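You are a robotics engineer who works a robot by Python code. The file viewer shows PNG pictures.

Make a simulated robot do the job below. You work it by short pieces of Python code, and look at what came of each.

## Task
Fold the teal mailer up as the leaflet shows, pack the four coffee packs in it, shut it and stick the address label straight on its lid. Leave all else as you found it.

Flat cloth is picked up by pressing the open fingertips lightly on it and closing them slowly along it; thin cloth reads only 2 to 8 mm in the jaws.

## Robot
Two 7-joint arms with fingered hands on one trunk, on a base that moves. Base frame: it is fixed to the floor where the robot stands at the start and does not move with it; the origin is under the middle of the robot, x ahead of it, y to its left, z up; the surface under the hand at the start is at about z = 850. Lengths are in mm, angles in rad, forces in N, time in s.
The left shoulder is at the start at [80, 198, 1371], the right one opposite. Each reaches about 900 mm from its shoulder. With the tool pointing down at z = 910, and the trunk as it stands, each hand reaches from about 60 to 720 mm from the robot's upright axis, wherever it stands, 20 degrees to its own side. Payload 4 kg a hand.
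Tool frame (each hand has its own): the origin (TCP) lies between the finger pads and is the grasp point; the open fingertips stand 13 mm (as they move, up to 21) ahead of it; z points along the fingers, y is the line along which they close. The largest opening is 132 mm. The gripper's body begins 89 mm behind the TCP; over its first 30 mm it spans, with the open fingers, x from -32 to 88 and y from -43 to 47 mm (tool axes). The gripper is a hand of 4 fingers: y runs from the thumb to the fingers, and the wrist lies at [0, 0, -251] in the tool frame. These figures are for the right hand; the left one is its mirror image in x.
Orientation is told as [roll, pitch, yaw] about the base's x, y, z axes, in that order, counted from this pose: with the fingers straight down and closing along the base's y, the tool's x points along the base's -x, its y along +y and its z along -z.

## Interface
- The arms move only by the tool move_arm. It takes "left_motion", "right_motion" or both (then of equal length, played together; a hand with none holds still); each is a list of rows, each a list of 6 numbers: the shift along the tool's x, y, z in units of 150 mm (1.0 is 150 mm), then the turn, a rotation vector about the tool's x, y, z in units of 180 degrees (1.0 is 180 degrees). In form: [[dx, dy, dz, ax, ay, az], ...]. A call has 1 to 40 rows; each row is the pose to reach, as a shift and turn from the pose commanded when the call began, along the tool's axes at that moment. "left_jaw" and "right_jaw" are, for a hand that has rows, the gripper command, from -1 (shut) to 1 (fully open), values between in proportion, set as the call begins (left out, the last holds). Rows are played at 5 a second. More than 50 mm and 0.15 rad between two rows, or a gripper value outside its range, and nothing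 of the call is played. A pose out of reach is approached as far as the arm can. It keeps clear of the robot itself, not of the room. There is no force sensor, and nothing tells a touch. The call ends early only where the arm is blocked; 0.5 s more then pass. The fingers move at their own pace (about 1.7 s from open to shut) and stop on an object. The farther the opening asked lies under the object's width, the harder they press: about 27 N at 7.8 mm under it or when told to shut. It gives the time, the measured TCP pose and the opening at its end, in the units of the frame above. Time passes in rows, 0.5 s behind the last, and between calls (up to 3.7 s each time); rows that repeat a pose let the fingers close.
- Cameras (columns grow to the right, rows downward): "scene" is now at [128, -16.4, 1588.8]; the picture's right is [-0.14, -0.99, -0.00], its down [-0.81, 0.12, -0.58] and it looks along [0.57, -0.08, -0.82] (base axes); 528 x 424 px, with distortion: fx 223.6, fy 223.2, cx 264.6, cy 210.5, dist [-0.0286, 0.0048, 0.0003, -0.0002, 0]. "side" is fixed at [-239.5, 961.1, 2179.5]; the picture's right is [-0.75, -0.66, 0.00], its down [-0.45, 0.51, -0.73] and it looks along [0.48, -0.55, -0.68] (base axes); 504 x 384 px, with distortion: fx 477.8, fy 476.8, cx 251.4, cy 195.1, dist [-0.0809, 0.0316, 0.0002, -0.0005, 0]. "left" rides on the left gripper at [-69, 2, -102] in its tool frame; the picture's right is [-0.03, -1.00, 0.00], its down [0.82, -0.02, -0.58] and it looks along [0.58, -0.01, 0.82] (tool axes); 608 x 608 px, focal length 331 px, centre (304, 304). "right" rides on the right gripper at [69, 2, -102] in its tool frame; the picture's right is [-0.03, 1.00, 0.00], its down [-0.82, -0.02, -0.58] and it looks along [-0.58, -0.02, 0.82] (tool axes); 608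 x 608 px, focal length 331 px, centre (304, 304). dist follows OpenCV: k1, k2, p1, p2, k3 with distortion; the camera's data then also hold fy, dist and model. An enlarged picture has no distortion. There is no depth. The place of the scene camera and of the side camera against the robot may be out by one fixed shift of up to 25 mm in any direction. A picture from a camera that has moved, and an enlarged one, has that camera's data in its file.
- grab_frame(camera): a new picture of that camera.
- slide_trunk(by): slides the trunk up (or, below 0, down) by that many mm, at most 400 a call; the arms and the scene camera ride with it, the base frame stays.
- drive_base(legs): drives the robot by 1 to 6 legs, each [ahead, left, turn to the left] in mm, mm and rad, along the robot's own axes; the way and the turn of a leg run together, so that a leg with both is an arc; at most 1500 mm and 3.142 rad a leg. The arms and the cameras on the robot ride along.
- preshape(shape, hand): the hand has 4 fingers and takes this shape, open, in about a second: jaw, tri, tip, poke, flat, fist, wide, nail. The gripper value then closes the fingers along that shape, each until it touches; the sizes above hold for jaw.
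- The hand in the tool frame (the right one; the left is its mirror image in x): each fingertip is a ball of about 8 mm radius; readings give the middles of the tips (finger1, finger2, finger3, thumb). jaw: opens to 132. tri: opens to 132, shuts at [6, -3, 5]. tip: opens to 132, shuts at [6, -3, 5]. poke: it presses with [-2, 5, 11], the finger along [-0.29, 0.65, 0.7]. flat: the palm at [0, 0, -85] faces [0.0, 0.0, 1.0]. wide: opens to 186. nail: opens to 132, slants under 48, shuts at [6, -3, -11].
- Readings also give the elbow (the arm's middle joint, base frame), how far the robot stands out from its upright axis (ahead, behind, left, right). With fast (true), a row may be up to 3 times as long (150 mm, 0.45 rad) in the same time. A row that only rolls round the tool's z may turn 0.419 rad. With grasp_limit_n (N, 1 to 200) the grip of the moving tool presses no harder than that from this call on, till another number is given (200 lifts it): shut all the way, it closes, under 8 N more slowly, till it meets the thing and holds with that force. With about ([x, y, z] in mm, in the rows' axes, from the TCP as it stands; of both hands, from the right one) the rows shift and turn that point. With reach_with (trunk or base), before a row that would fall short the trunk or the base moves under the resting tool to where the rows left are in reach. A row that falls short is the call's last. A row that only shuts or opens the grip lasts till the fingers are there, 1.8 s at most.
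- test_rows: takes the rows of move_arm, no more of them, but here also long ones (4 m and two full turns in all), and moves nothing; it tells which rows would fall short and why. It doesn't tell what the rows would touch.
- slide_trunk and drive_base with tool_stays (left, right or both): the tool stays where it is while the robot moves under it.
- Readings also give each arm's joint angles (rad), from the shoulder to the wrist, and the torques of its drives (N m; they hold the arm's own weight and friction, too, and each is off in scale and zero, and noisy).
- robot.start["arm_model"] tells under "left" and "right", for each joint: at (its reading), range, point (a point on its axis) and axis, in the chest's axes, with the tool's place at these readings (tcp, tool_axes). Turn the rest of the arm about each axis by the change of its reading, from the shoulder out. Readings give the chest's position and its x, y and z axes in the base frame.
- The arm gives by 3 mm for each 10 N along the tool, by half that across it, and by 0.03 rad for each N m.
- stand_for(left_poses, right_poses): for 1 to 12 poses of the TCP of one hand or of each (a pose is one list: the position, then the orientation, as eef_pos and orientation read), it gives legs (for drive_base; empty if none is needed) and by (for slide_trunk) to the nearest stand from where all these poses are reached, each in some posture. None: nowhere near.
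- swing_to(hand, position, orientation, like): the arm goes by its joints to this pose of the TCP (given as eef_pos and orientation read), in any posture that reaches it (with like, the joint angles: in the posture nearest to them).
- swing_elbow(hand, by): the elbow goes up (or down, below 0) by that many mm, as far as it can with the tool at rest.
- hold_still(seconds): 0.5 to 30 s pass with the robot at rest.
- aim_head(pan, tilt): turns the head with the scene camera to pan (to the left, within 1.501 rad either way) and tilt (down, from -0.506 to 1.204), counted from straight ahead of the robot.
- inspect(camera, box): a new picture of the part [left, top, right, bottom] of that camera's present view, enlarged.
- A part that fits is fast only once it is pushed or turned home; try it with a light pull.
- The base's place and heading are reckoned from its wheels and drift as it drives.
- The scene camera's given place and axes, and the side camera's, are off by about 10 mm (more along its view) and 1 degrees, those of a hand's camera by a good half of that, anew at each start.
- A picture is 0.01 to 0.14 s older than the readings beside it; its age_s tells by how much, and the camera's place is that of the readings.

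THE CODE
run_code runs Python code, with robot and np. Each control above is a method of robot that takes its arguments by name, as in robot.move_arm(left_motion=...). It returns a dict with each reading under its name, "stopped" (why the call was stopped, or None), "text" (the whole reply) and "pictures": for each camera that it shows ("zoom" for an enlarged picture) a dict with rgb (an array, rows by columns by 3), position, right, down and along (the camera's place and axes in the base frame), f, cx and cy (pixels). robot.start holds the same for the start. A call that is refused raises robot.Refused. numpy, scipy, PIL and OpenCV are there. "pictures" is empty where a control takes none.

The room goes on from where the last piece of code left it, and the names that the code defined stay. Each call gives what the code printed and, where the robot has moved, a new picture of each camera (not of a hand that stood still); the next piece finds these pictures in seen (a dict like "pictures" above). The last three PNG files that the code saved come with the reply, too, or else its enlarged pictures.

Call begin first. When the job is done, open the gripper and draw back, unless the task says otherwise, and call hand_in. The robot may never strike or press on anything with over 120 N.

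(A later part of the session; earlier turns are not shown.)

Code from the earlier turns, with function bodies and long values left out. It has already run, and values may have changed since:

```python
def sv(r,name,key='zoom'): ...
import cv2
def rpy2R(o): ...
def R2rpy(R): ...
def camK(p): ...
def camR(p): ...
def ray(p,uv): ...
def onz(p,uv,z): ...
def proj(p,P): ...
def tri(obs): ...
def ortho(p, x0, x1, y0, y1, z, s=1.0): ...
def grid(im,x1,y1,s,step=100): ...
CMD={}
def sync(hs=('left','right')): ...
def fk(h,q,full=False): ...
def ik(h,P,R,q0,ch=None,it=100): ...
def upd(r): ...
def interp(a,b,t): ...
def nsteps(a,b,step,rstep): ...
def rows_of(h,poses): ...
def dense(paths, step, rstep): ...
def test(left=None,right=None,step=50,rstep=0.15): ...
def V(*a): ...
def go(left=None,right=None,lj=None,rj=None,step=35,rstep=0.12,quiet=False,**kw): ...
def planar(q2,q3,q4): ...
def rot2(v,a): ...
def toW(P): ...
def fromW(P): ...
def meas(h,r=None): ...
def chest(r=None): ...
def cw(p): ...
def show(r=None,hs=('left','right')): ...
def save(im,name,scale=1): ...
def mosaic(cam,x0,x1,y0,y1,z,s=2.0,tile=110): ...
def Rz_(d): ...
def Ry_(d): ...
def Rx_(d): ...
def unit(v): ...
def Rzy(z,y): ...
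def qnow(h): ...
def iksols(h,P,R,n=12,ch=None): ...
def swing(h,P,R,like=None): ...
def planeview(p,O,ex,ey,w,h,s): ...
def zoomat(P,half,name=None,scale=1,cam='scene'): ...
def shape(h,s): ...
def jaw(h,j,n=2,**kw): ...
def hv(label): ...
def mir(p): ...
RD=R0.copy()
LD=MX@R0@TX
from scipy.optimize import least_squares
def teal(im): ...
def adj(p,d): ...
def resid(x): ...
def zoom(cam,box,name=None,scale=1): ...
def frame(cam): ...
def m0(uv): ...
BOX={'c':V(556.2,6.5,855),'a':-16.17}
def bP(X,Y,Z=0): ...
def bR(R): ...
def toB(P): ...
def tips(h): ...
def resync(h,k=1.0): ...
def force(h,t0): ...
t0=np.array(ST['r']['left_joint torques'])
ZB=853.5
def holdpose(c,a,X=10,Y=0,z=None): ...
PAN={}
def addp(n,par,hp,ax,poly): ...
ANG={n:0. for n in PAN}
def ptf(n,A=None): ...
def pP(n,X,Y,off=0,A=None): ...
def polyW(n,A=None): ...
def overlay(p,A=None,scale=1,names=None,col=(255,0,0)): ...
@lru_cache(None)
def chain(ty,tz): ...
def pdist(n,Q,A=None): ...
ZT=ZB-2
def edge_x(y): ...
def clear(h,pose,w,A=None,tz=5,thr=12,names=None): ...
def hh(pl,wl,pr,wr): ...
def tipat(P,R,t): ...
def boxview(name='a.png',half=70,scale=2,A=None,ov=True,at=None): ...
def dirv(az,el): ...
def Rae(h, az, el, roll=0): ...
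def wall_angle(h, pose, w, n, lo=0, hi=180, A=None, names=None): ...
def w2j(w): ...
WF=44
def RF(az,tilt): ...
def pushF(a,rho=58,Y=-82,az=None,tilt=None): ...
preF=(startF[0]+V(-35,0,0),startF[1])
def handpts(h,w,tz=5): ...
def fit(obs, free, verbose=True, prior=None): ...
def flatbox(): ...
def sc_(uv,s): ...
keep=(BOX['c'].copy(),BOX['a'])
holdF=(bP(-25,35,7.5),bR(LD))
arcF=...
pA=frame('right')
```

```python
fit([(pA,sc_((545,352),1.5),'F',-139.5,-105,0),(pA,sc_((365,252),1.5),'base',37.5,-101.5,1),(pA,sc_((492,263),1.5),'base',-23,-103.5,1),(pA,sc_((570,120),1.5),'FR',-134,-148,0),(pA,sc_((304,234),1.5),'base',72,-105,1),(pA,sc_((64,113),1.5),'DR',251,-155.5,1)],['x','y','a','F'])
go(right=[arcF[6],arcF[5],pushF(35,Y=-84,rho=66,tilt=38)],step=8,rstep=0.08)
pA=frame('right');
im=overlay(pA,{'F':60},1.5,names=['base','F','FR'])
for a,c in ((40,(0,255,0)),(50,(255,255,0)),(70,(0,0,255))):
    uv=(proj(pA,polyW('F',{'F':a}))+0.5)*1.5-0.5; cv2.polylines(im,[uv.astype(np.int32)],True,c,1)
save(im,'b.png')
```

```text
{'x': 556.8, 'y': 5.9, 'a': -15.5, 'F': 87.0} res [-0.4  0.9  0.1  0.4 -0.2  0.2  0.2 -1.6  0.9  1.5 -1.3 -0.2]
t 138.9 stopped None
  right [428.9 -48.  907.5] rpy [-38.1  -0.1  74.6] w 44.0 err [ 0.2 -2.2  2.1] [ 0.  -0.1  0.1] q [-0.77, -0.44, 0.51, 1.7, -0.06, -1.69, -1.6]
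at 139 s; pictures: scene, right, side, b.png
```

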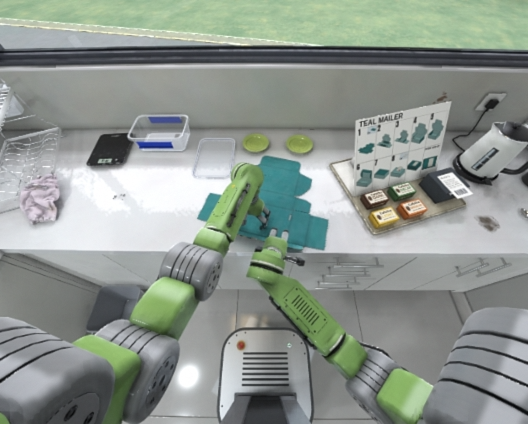

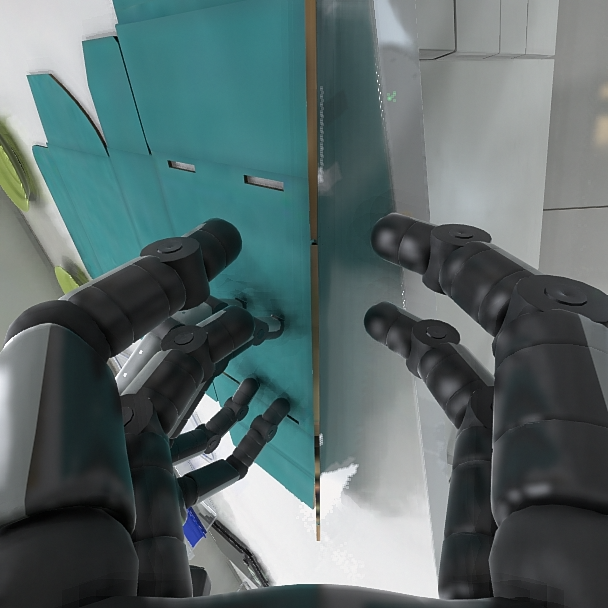

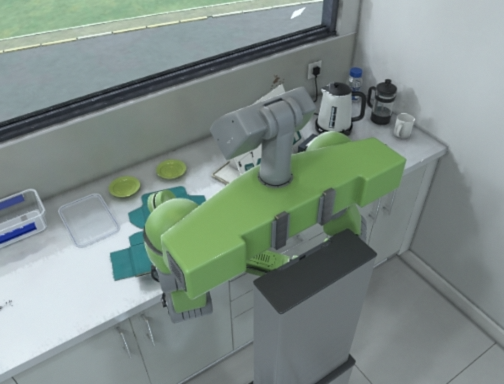

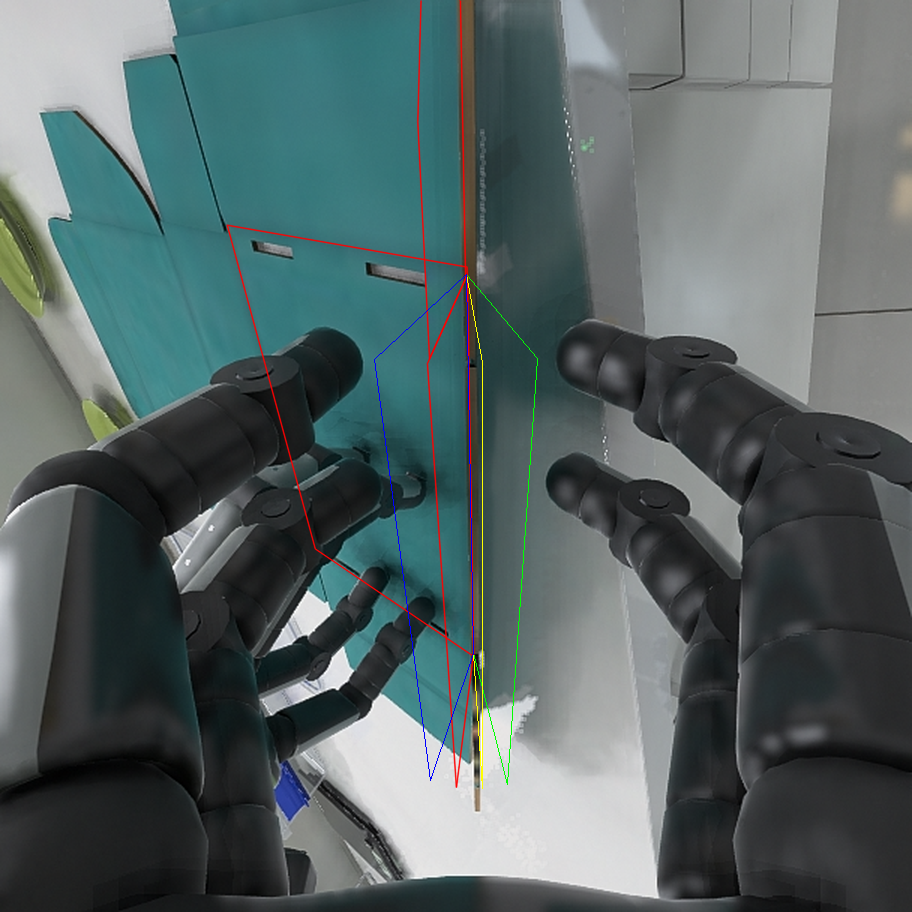

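```python
holdF=(bP(22,35,7.0),bR(LD))
arc2=[pushF(a,Y=-80,rho=57,tilt=np.interp(a,[0,60,135],[38,38,22])) for a in (50,60,75,90,105,120,132)]
print([hh(holdF,70,p,WF) for p in arc2],clear('left',holdF,70,A={'F':135}),clear('right',arc2[-1],WF,A={'F':132}))
go(left=[(CMD['left'][0]+V(0,0,15),CMD['left'][1]),(holdF[0]+V(0,0,15),holdF[1])],quiet=True)
go(left=holdF,step=6)
test(right=arc2)
go(right=arc2,step=6,rstep=0.05); show()
ANG['F']=132
pA=frame('right');save(overlay(pA,scale=1.5),'a.png')
robot.hold_still(seconds=2)
go(right=arc2[1:-1][::-1],step=8,rstep=0.08)
def angleview(p,n,angs,scale=1.5,names=None,A=None):
    im=overlay(p,A,scale,names=names or ['base'])
    for a,c in zip(angs,((0,255,0),(255,255,0),(255,0,255),(0,128,255),(255,255,255))):
        Q=polyW(n,{**(A or {}),n:a}); uv=(proj(p,Q)+0.5)*scale-0.5; cv2.polylines(im,[uv.astype(np.int32)],True,c,1)
        cv2.putText(im,str(a),(5,20+20*list(angs).index(a)),0,0.6,c,2)
    return im
pB=frame('right'); save(angleview(pB,'F',(70,80,90,100)),'b.png')
```

```text
[63.6, 59.5, 50.0, 40.2, 31.7, 25.4, 23.5] {'base': (-6.0, 5), 'table': (-4.0, 5)} {'F': (0.0, 4), 'FR': (2.4, 4)}
t 141.7 stopped None
  left [588.6  35.1 866.7] rpy [ -0.1   0.2 164.4] w 69.8 err [1.2 1.3 6.2] [ 0.  -0.3 -0.1] q [-0.3, 0.46, 0.62, 0.33, 0.51, -1.69, -1.03]
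right every row is in reach
right fingertips at the last pose, as now bent (base frame): [[626.0, 202.0, 902.0], [645.0, 233.0, 901.0], [693.0, 205.0, 924.0], [674.0, 173.0, 925.0]]
t 146.2 stopped None
  right [521.4 -68.3 918.8] rpy [-22.4  -0.2  74.9] w 43.8 err [-0.8 -0.7  1.8] [0.3 0.2 0.4] q [-0.42, -0.14, 0.59, 1.41, 0.36, -1.89, -1.89]
t 146.2 stopped None
  left [590.1  33.9 868.2] rpy [  0.2   0.2 164.6] w 70.4 err [2.8 0.2 7.7] [-0.3 -0.1  0.1] q [-0.3, 0.46, 0.62, 0.33, 0.52, -1.69, -1.03]
  right [521.4 -68.3 918.8] rpy [-22.4  -0.2  74.9] w 43.8 err [-0.8 -0.7  1.8] [0.3 0.2 0.4] q [-0.42, -0.14, 0.59, 1.41, 0.36, -1.89, -1.89]
t 151.2 stopped None
  right [451.3 -49.3 921.4] rpy [-38.2  -0.1  74.5] w 44.6 err [-0.6 -1.2  1.6] [ 0.  -0.2 -0. ] q [-0.71, -0.41, 0.55, 1.66, -0.03, -1.7, -1.66]
at 151 s; pictures: scene, right, left, side, a.png, b.png
```

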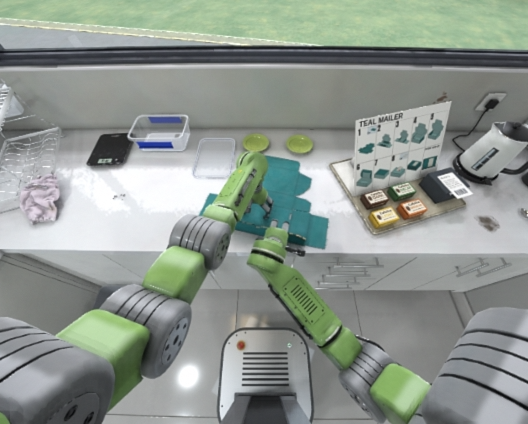

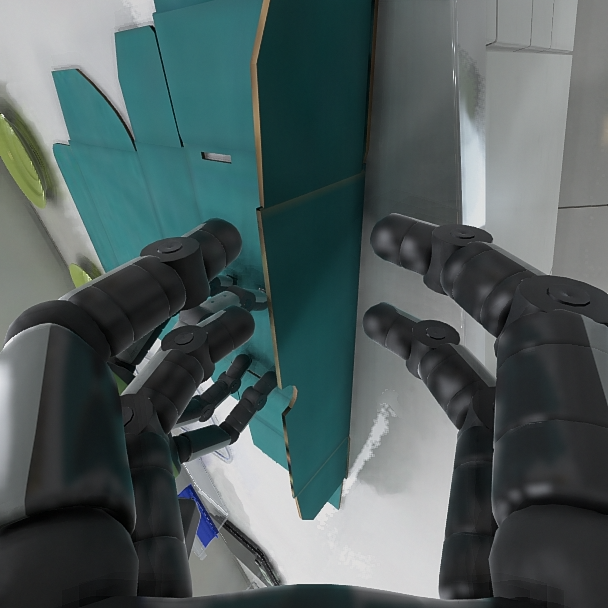

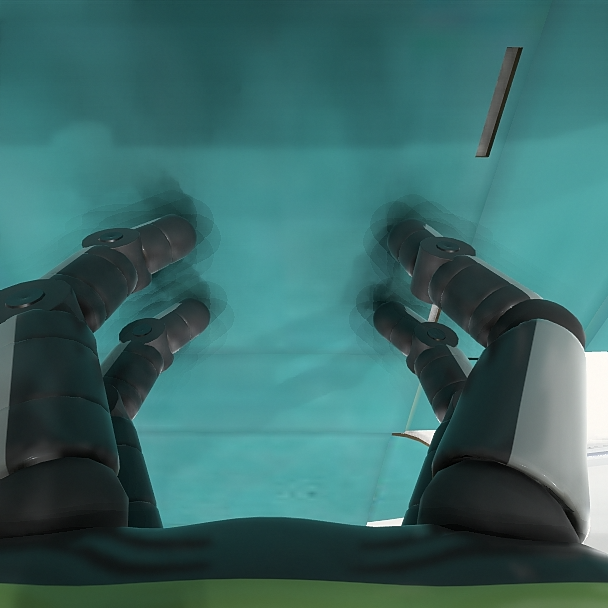

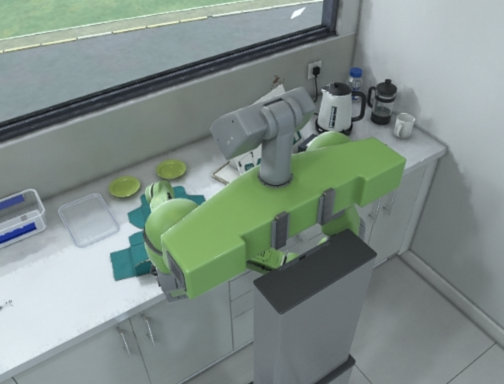

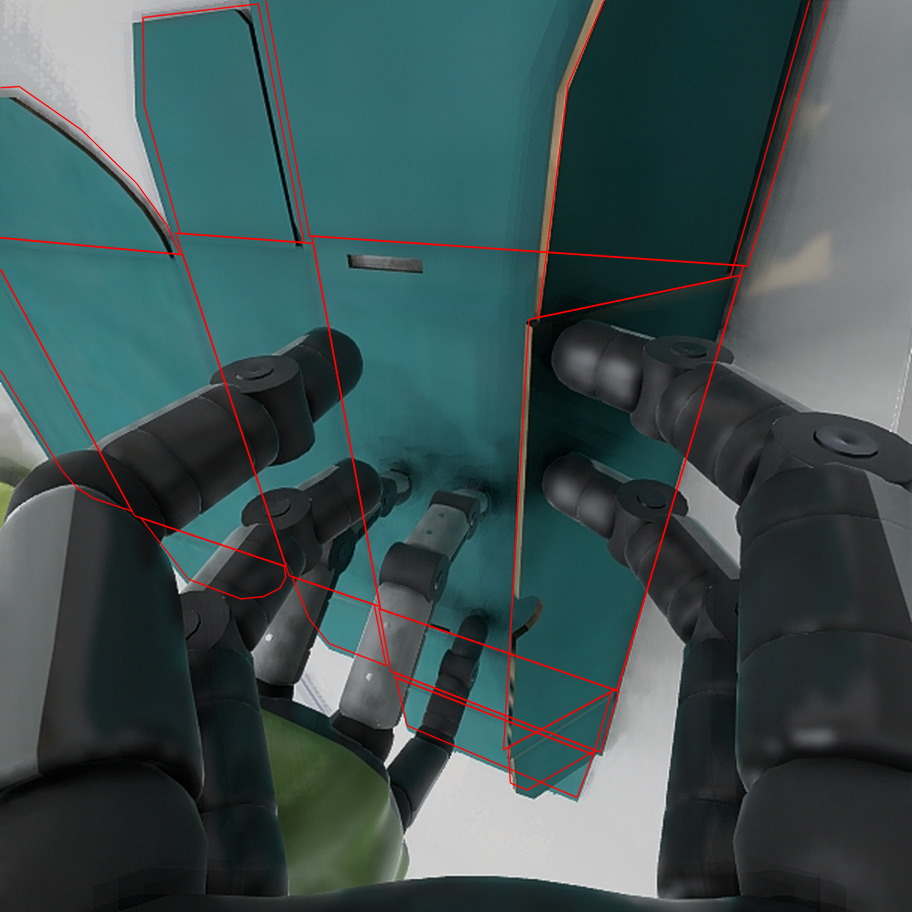

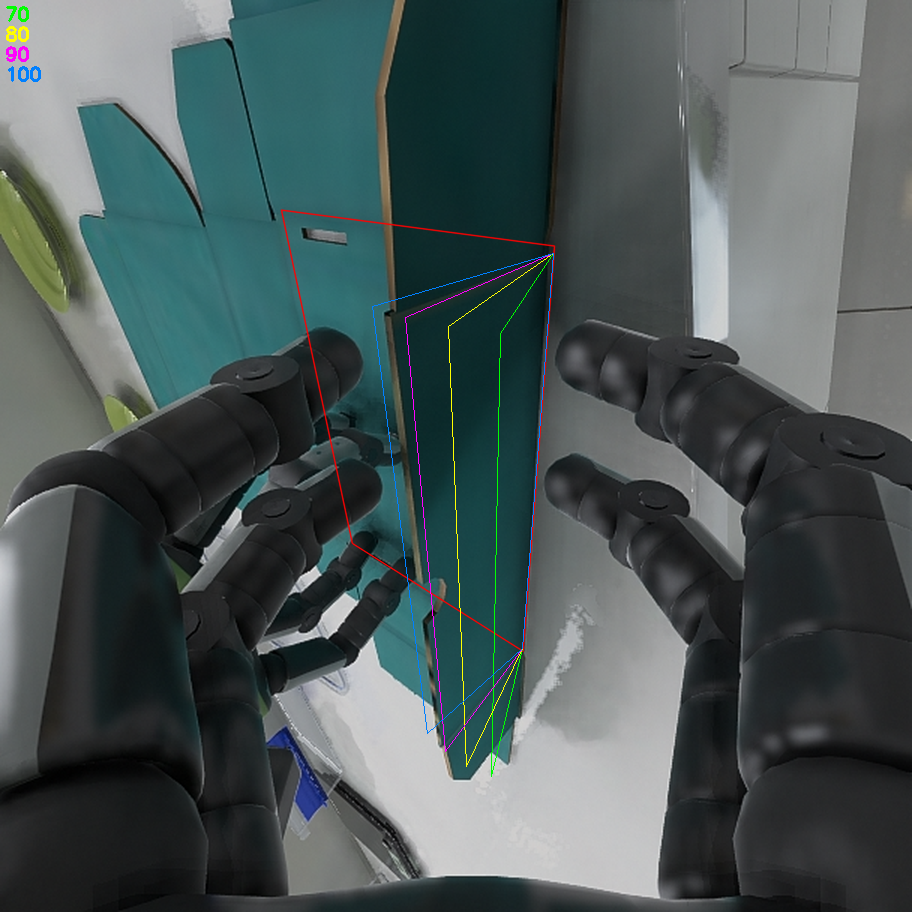

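```python
ANG['F']=93
go(left=(CMD['left'][0]+V(0,0,25),CMD['left'][1]),quiet=True)
go(left=[(CMD['left'][0]+V(0,20,80),CMD['left'][1]),(V(600,300,1020),Rae('left',-20,65))],right=[(CMD['right'][0]+V(-5,0,45),CMD['right'][1]),(V(450,-260,1010),Rz_(60)@Ry_(-10)@RD)])
M1=mosaic('scene',380,1050,-650,450,ZB,s=1.0,tile=130)
save(grid(M1,1050,450,1.0,100),'a.png')
p=boxview('b.png',half=70)
```

```text
t 154.6 stopped None
  left [ 598.7  299.4 1022.9] rpy [ -0.1  25.1 159.9] w 70.3 err [-1.3 -0.6  2.9] [ 0.  -0.1 -0.1] q [0.33, -0.14, 1.24, 0.78, 0.86, -1.87, -1.61]
  right [ 452.4 -261.6 1010.2] rpy [ -0.2 -10.3  60.4] w 44.6 err [ 2.4 -1.6  0.2] [ 0.1 -0.3  0.4] q [0.28, -0.42, 1.2, 1.25, 1.28, -2.63, -1.73]
at 155 s; pictures: scene, right, left, side, a.png, b.png
```

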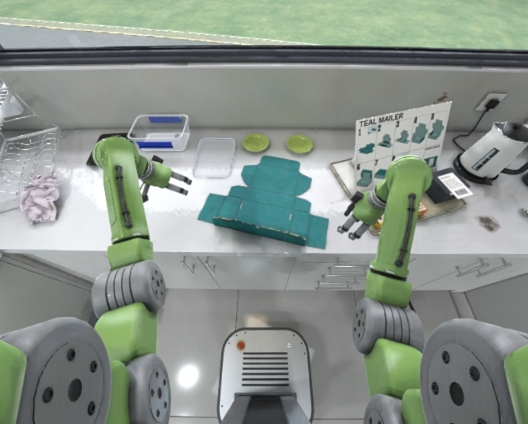

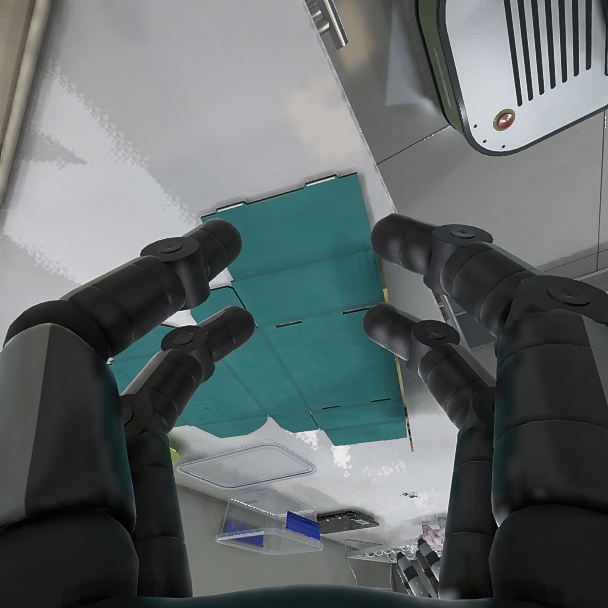

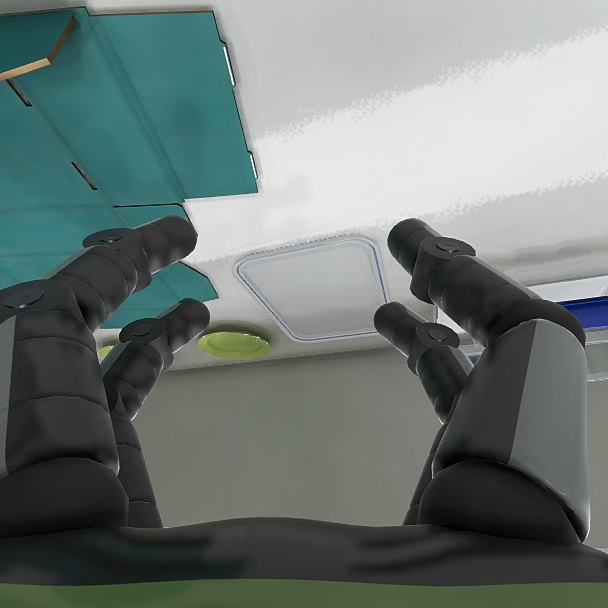

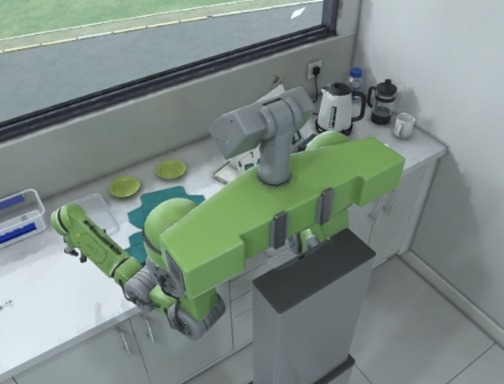

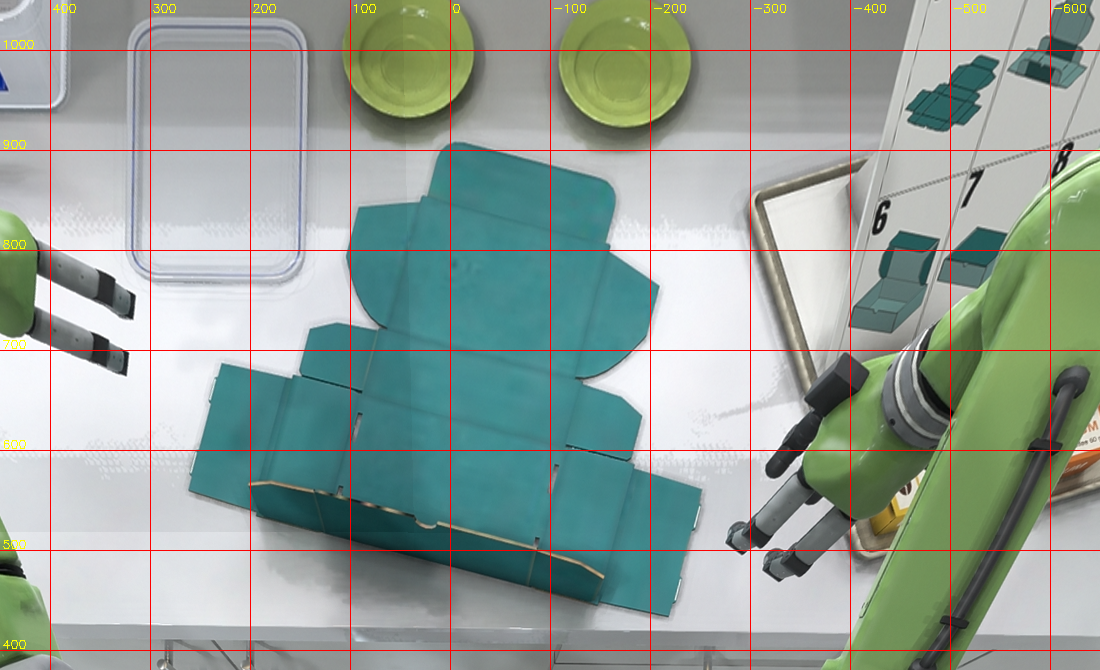

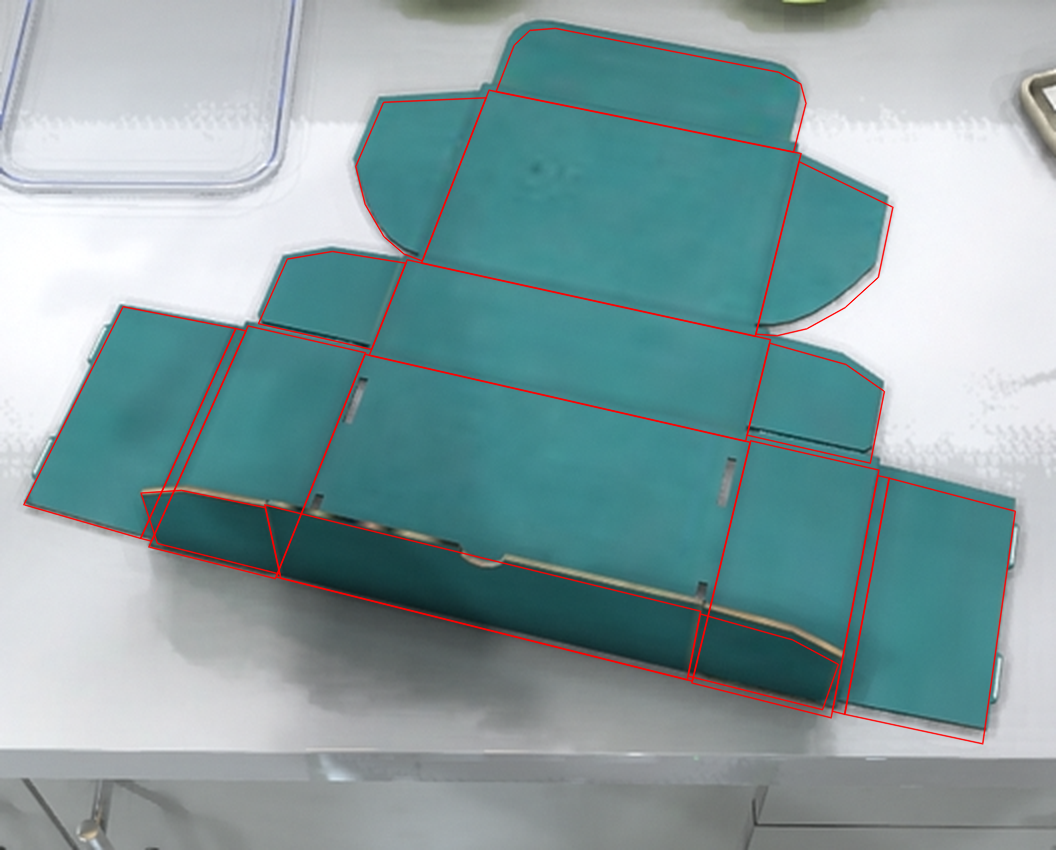

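```python
from scipy import ndimage
def setpar(free,x):
    d=dict(zip(free,x))
    for i,k in enumerate('xyz'):
        if k in d: BOX['c'][i]=d[k]
    if 'a' in d: BOX['a']=d['a']
    BOX['tx']=d.get('tx',BOX.get('tx',0)); BOX['ty']=d.get('ty',BOX.get('ty',0))
    BOX['tilt']=Rx_(BOX['tx'])@Ry_(BOX['ty'])
    for k in d:
        if k in ANG: ANG[k]=d[k]
def getpar(free):
    cur={'x':BOX['c'][0],'y':BOX['c'][1],'z':BOX['c'][2],'a':BOX['a'],'tx':BOX.get('tx',0),'ty':BOX.get('ty',0),**ANG}
    return np.array([cur[k] for k in free],float)
def masks(p):
    f=cv2.GaussianBlur(p['rgb'],(0,0),0.7).astype(np.float32); r,g,b=f[...,0],f[...,1],f[...,2]
    t=((g+b)/2-r)/((g+b)/2+6); tm=(t>0.33)&(b>0.7*g)&(b<1.25*g)
    tm=cv2.morphologyEx(tm.astype(np.uint8),cv2.MORPH_CLOSE,np.ones((3,3),np.uint8))>0
    bg=(~tm)&(f.min(2)>75)&(g-b<22)
    return tm,bg
SAMP={}
for n,pn in PAN.items():
    P=pn['poly']; S_=[]
    for a,b in zip(P,np.roll(P,-1,0)):
        k=max(1,int(np.linalg.norm(b-a)/6)); S_+=[a+(b-a)*(i+.5)/k for i in range(k)]
    SAMP[n]=np.array(S_)
def autofit(pics,free,rounds=(25,12,6,3),verbose=True):
    D=[]
    for p in pics:
        tm,bg=masks(p); sd=np.where(tm,0.5-ndimage.distance_transform_edt(tm),ndimage.distance_transform_edt(~tm)-0.5)
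        ok=ndimage.distance_transform_edt(~bg)<4
        D.append((p,sd,ok,ndimage.distance_transform_edt(~(ok&(np.abs(sd)<1)))))
    x0=getpar(free); x=x0.copy()
    for lim in rounds:
        sel=[]
        for p,sd,ok,db in D:
            H,W=sd.shape; m=np.zeros((H,W),np.uint8); good=[]
            for n in PAN:
                Q=polyW(n)
                if ((Q-p['position'])@np.array(p['along'])).min()<20: continue
                good.append(n); cv2.fillPoly(m,[np.round(np.clip(proj(p,Q),-5e3,5e3)*16).astype(np.int32)],1,cv2.LINE_8,4)
            din=ndimage.distance_transform_edt(m); s={}
            for n in good:
                R,t=ptf(n); Q=SAMP[n]@R.T+t; uv=proj(p,Q).reshape(-1,2); mm=np.linalg.norm(Q-p['position'],axis=1)/p['f']
                i=np.round(uv).astype(int); ins=(i[:,0]>3)&(i[:,0]<W-4)&(i[:,1]>3)&(i[:,1]<H-4); i[~ins]=0
                k=ins&(din[i[:,1],i[:,0]]<2.1)&(db[i[:,1],i[:,0]]*mm<lim)&(db[i[:,1],i[:,0]]<np.abs(sd[i[:,1],i[:,0]])+2.5)
                if k.any(): s[n]=(SAMP[n][k],mm[k])
            sel.append(s)
        def res(x):
            setpar(free,x); o=[]; T={n:ptf(n) for n in PAN}
            for (p,sd,ok,db),s in zip(D,sel):
                if not s: continue
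                Q=np.vstack([s[n][0]@T[n][0].T+T[n][1] for n in s]); mm=np.concatenate([s[n][1] for n in s])
                uv=proj(p,Q).reshape(-1,2); o.append(ndimage.map_coordinates(sd,uv.T[::-1],order=1,mode='nearest')*mm)
            return np.r_[np.concatenate(o),(x-x0)*0.05]
        so=least_squares(lambda d:res(x+d-1000),np.full(len(x),1000.),loss='soft_l1',f_scale=max(0.7,lim/6),diff_step=2e-4,max_nfev=25); x=x+so.x-1000; setpar(free,x)
    if verbose: print({k:round(float(v),1) for k,v in zip(free,x)},'n',len(so.fun)-len(x),'med',np.median(np.abs(so.fun)).round(2))
upd(robot.drive_base(legs=[[70,0,0]])); upd(robot.slide_trunk(by=-35)); upd(robot.hold_still(seconds=1)); sync(); show(); print(chest()[0])
p=zoomat(bP(60,0,0),75); autofit([p],['x','y','a','F']); save(overlay(p,scale=2),'a.png')
print(onz(frame('scene'),[[100,250],[264,250]],ZT))
```

```text
t 158.4 stopped None
  left [669.2 301.8 986.9] rpy [ -0.1  25.  160.2] w 70.3 err [0. 0. 0.] [0. 0. 0.] q [0.32, -0.14, 1.24, 0.78, 0.86, -1.86, -1.61]
  right [ 524.  -259.5  974.5] rpy [ -0.3 -10.1  60.6] w 44.6 err [0. 0. 0.] [0. 0. 0.] q [0.27, -0.41, 1.19, 1.26, 1.27, -2.63, -1.73]
[  70.2   -4.3 1364.4]
{'x': 561.4, 'y': 5.5, 'a': -14.6, 'F': 68.5} n 463 med 0.54
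[[487.7 572.  851.5]
 [489.9   1.8 851.5]]
at 158 s; pictures: scene, right, left, side, a.png
```

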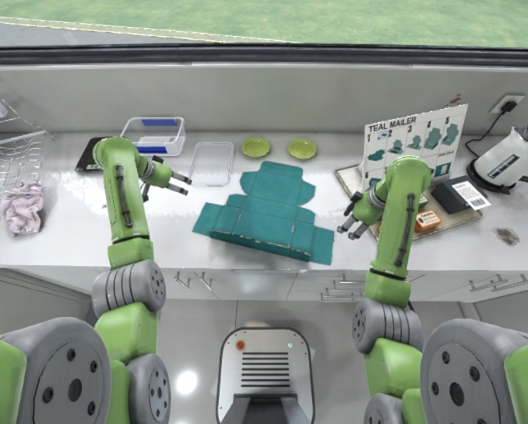

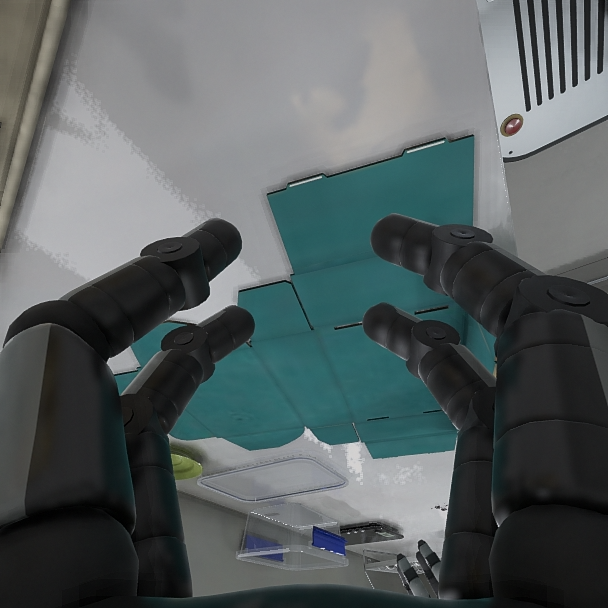

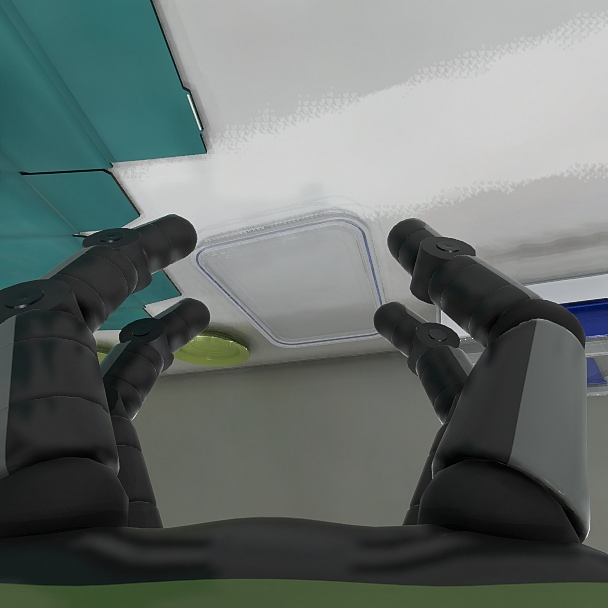

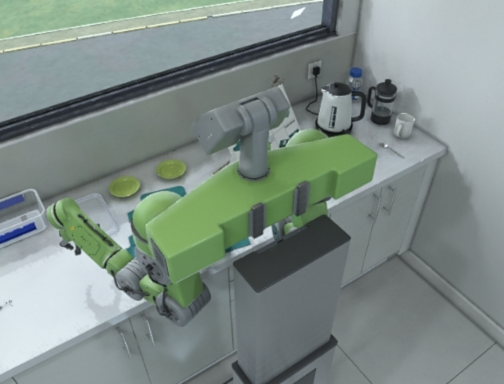

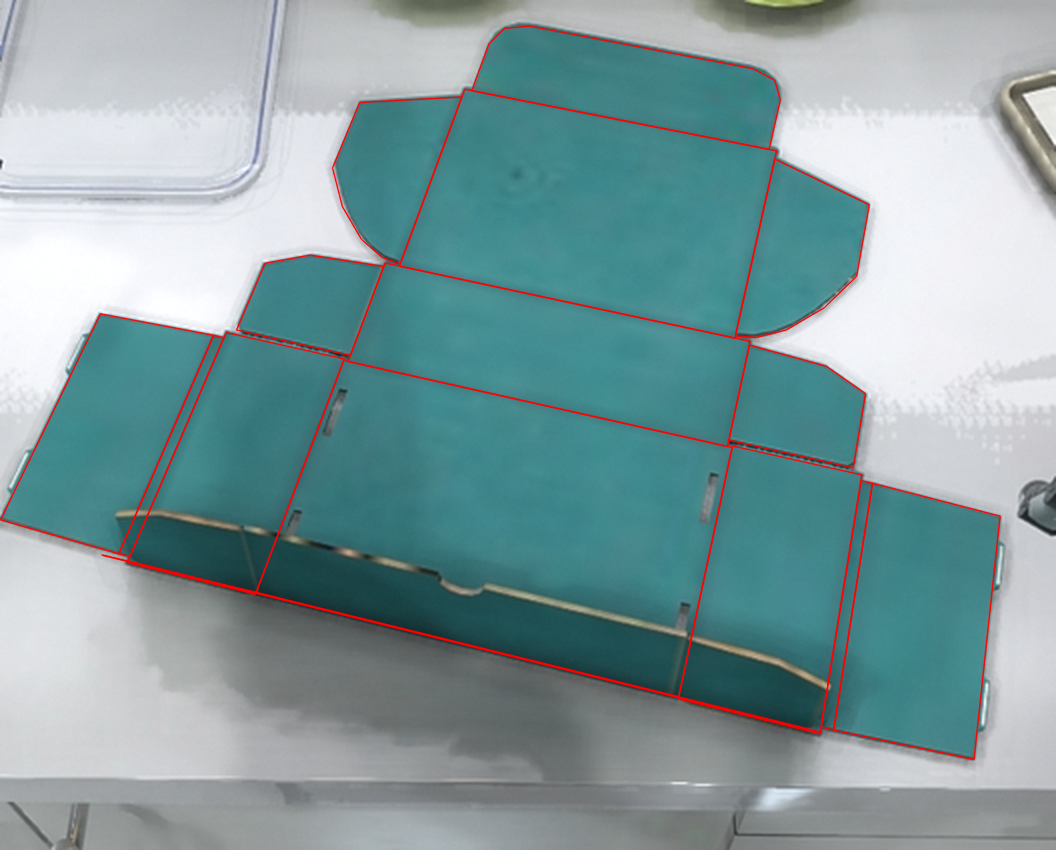

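```python
ANG['F']=93
fit([(p,sc_((688,636),2),'F',-139.5,-105,0),(p,sc_((242,528),2),'F',-139.5,105,0)],['F'])
RP=Rzy([0,0,-1],[-1,0,0])   # right hand down, closing along X, camera to the right
def gripF(dz=0): return (pP('F',-71-50,-32,0)+V(0,0,dz),bR(RP))
go(right=[(gripF(70)[0]+V(0,-80,0),gripF()[1]),gripF(50)],rj=w2j(36)); resync('right',0.8)
go(right=gripF(),step=12)
jaw('right',-1,n=4,grasp_limit_n=20); show(hs=['right']); print(toB(tips('right')))
```

```text
{'F': 91.9} res [-0.2 -0.1 -0.1  0. ]
t 161.4 stopped None
  right [486.6  -7.9 953.7] rpy [-0.1  0.  75.2] w 36.1 err [0.4 0.  1.2] [-0.  -0.1 -0.1] q [-0.52, -0.38, 1.23, 1.07, 0.98, -2.49, -1.39]
t 162.8 stopped None
  right [486.5  -8.3 901.2] rpy [-0.1  0.  75.2] w 36.1 err [ 0.3 -0.4 -1.3] [-0.  -0.1 -0.1] q [-0.51, -0.34, 1.06, 1.11, 0.85, -2.31, -1.52]
t 165.2 stopped None
  right [484.9  -9.2 901.4] rpy [ 0.   0.  75.6] w 0.9 err [-1.3 -1.3 -1.1] [-0.  -0.   0.3] q [-0.52, -0.34, 1.06, 1.11, 0.85, -2.31, -1.52]
[[-74.9 -51.7  43.7]
 [-76.7 -16.9  44. ]
 [-63.2 -15.9  43.7]
 [-63.3 -52.5  43.7]]
at 165 s; pictures: scene, right, side
```

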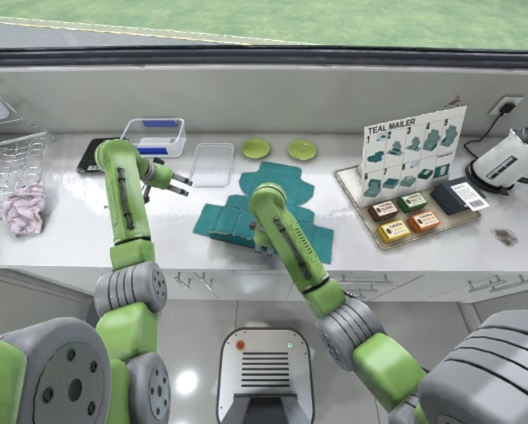

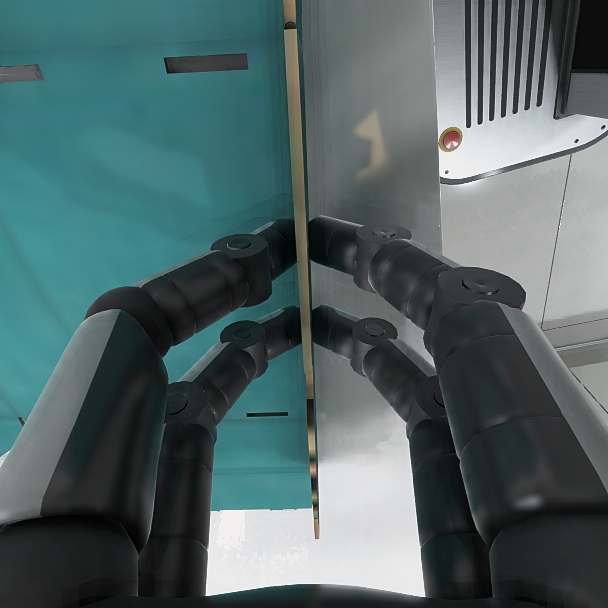

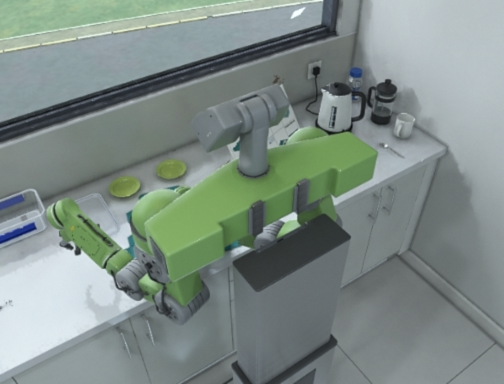

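```python
def carry(h,c,a,dz=0,ref=None):
    c0,a0,P0,Rr=ref
    D=Rz_(a-a0); return (V(c[0],c[1],c0[2]+dz)+D@(P0-c0),D@Rr)
ref=(BOX['c'].copy(),BOX['a'],*CMD['right'])
path=[carry('right',BOX['c'],BOX['a'],10,ref),carry('right',(530,-25),-9,10,ref),carry('right',(512,-35),0,10,ref),carry('right',(512,-35),0,70,ref)]
test(right=path)
go(right=path,step=10,rstep=0.05)
BOX['c']=V(512,-35,ZB+58); BOX['a']=0; setpar(['ty'],[10])
p=zoomat(bP(100,0,-20),85); pl_=frame('left')
autofit([p,pl_,frame('right')],['x','y','z','a','ty','tx','B','lid'])
save(overlay(p,scale=2),'a.png'); save(overlay(pl_,scale=1.5),'b.png')
```

```text
right every row is in reach
right fingertips at the last pose, as now bent (base frame): [[572.0, 209.0, 967.0], [580.0, 244.0, 968.0], [592.0, 241.0, 968.0], [583.0, 205.0, 968.0]]
t 169.0 stopped None
  right [443.8 -68.2 972.5] rpy [ 0.2  0.1 90.1] w 0.9 err [ 1.2 -1.2  0. ] [-0.1  0.2  0.1] q [-0.42, -0.69, 1.39, 1.28, 1.08, -2.62, -1.64]
{'x': 513.9, 'y': -35.3, 'z': 910.6, 'a': 1.2, 'ty': 11.6, 'tx': -0.2, 'B': 3.0, 'lid': -0.4} n 343 med 0.51
at 169 s; pictures: scene, right, side, a.png, b.png
```

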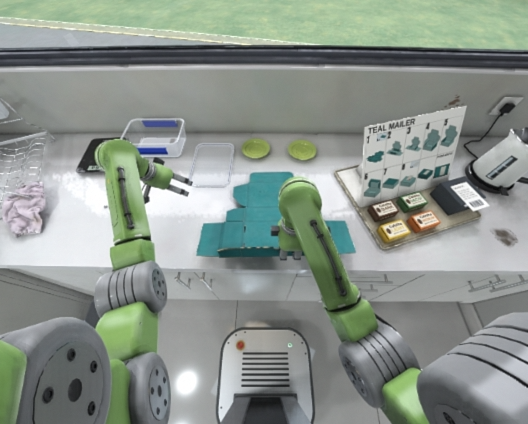

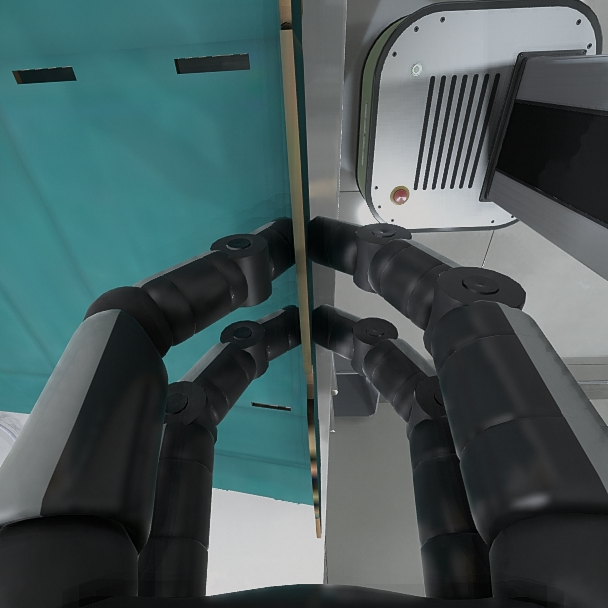

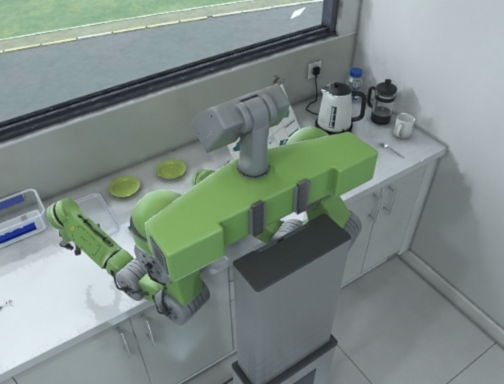

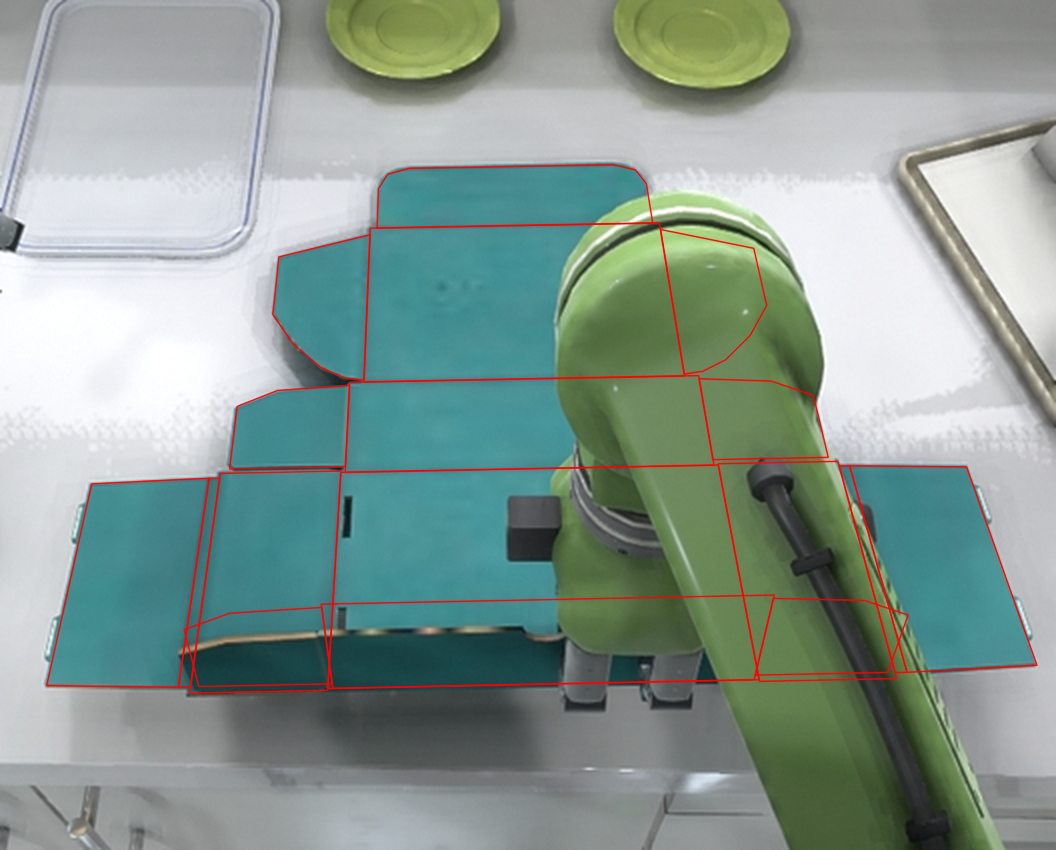

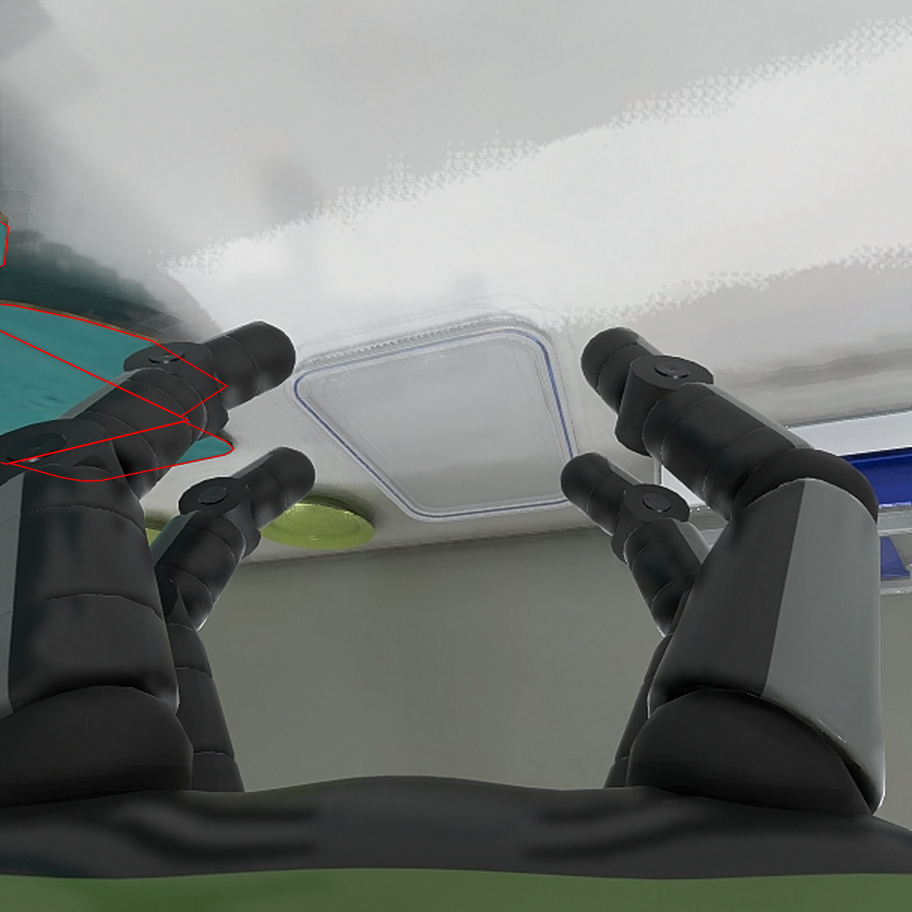

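```python
pB=carry('right',(522,-80),14,65,ref)
pC=(pB[0],Rz_(15)@Ry_(-16)@Rz_(-15)@pB[1])
test(right=[pB,pC])
go(right=[pB,pC],step=10,rstep=0.05)
BOX['c']=V(522+12,-80,ZB+70); BOX['a']=15; setpar(['ty','B','F'],[0,-3,78])
p=zoomat(bP(100,0,-20),90); pl_=frame('left')
autofit([p,pl_,frame('right')],['x','y','z','a','ty','tx','B','lid'])
save(overlay(p,scale=2),'a.png')
print(pP('lid',178,80),pP('T',339,0),pP('DL',251,155))
```

```text
right every row is in reach
right fingertips at the last pose, as now bent (base frame): [[581.0, 143.0, 960.0], [580.0, 179.0, 961.0], [592.0, 179.0, 965.0], [592.0, 142.0, 965.0]]
t 172.1 stopped None
  right [ 462.5 -129.5  966. ] rpy [-15.8  -0.3 104.2] w 0.9 err [ 0.1 -1.7 -1.5] [0.  0.2 0.2] q [-0.21, -0.75, 1.02, 1.78, 0.8, -2.21, -2.39]
{'x': 534.0, 'y': -77.0, 'z': 908.0, 'a': 15.5, 'ty': 9.5, 'tx': 0.0, 'B': 1.0, 'lid': -0.6} n 353 med 0.67
[681.8  47.1 879. ] [856.4  12.6 853.5] [731.2 138.6 867.5]
at 172 s; pictures: scene, right, side, a.png
```

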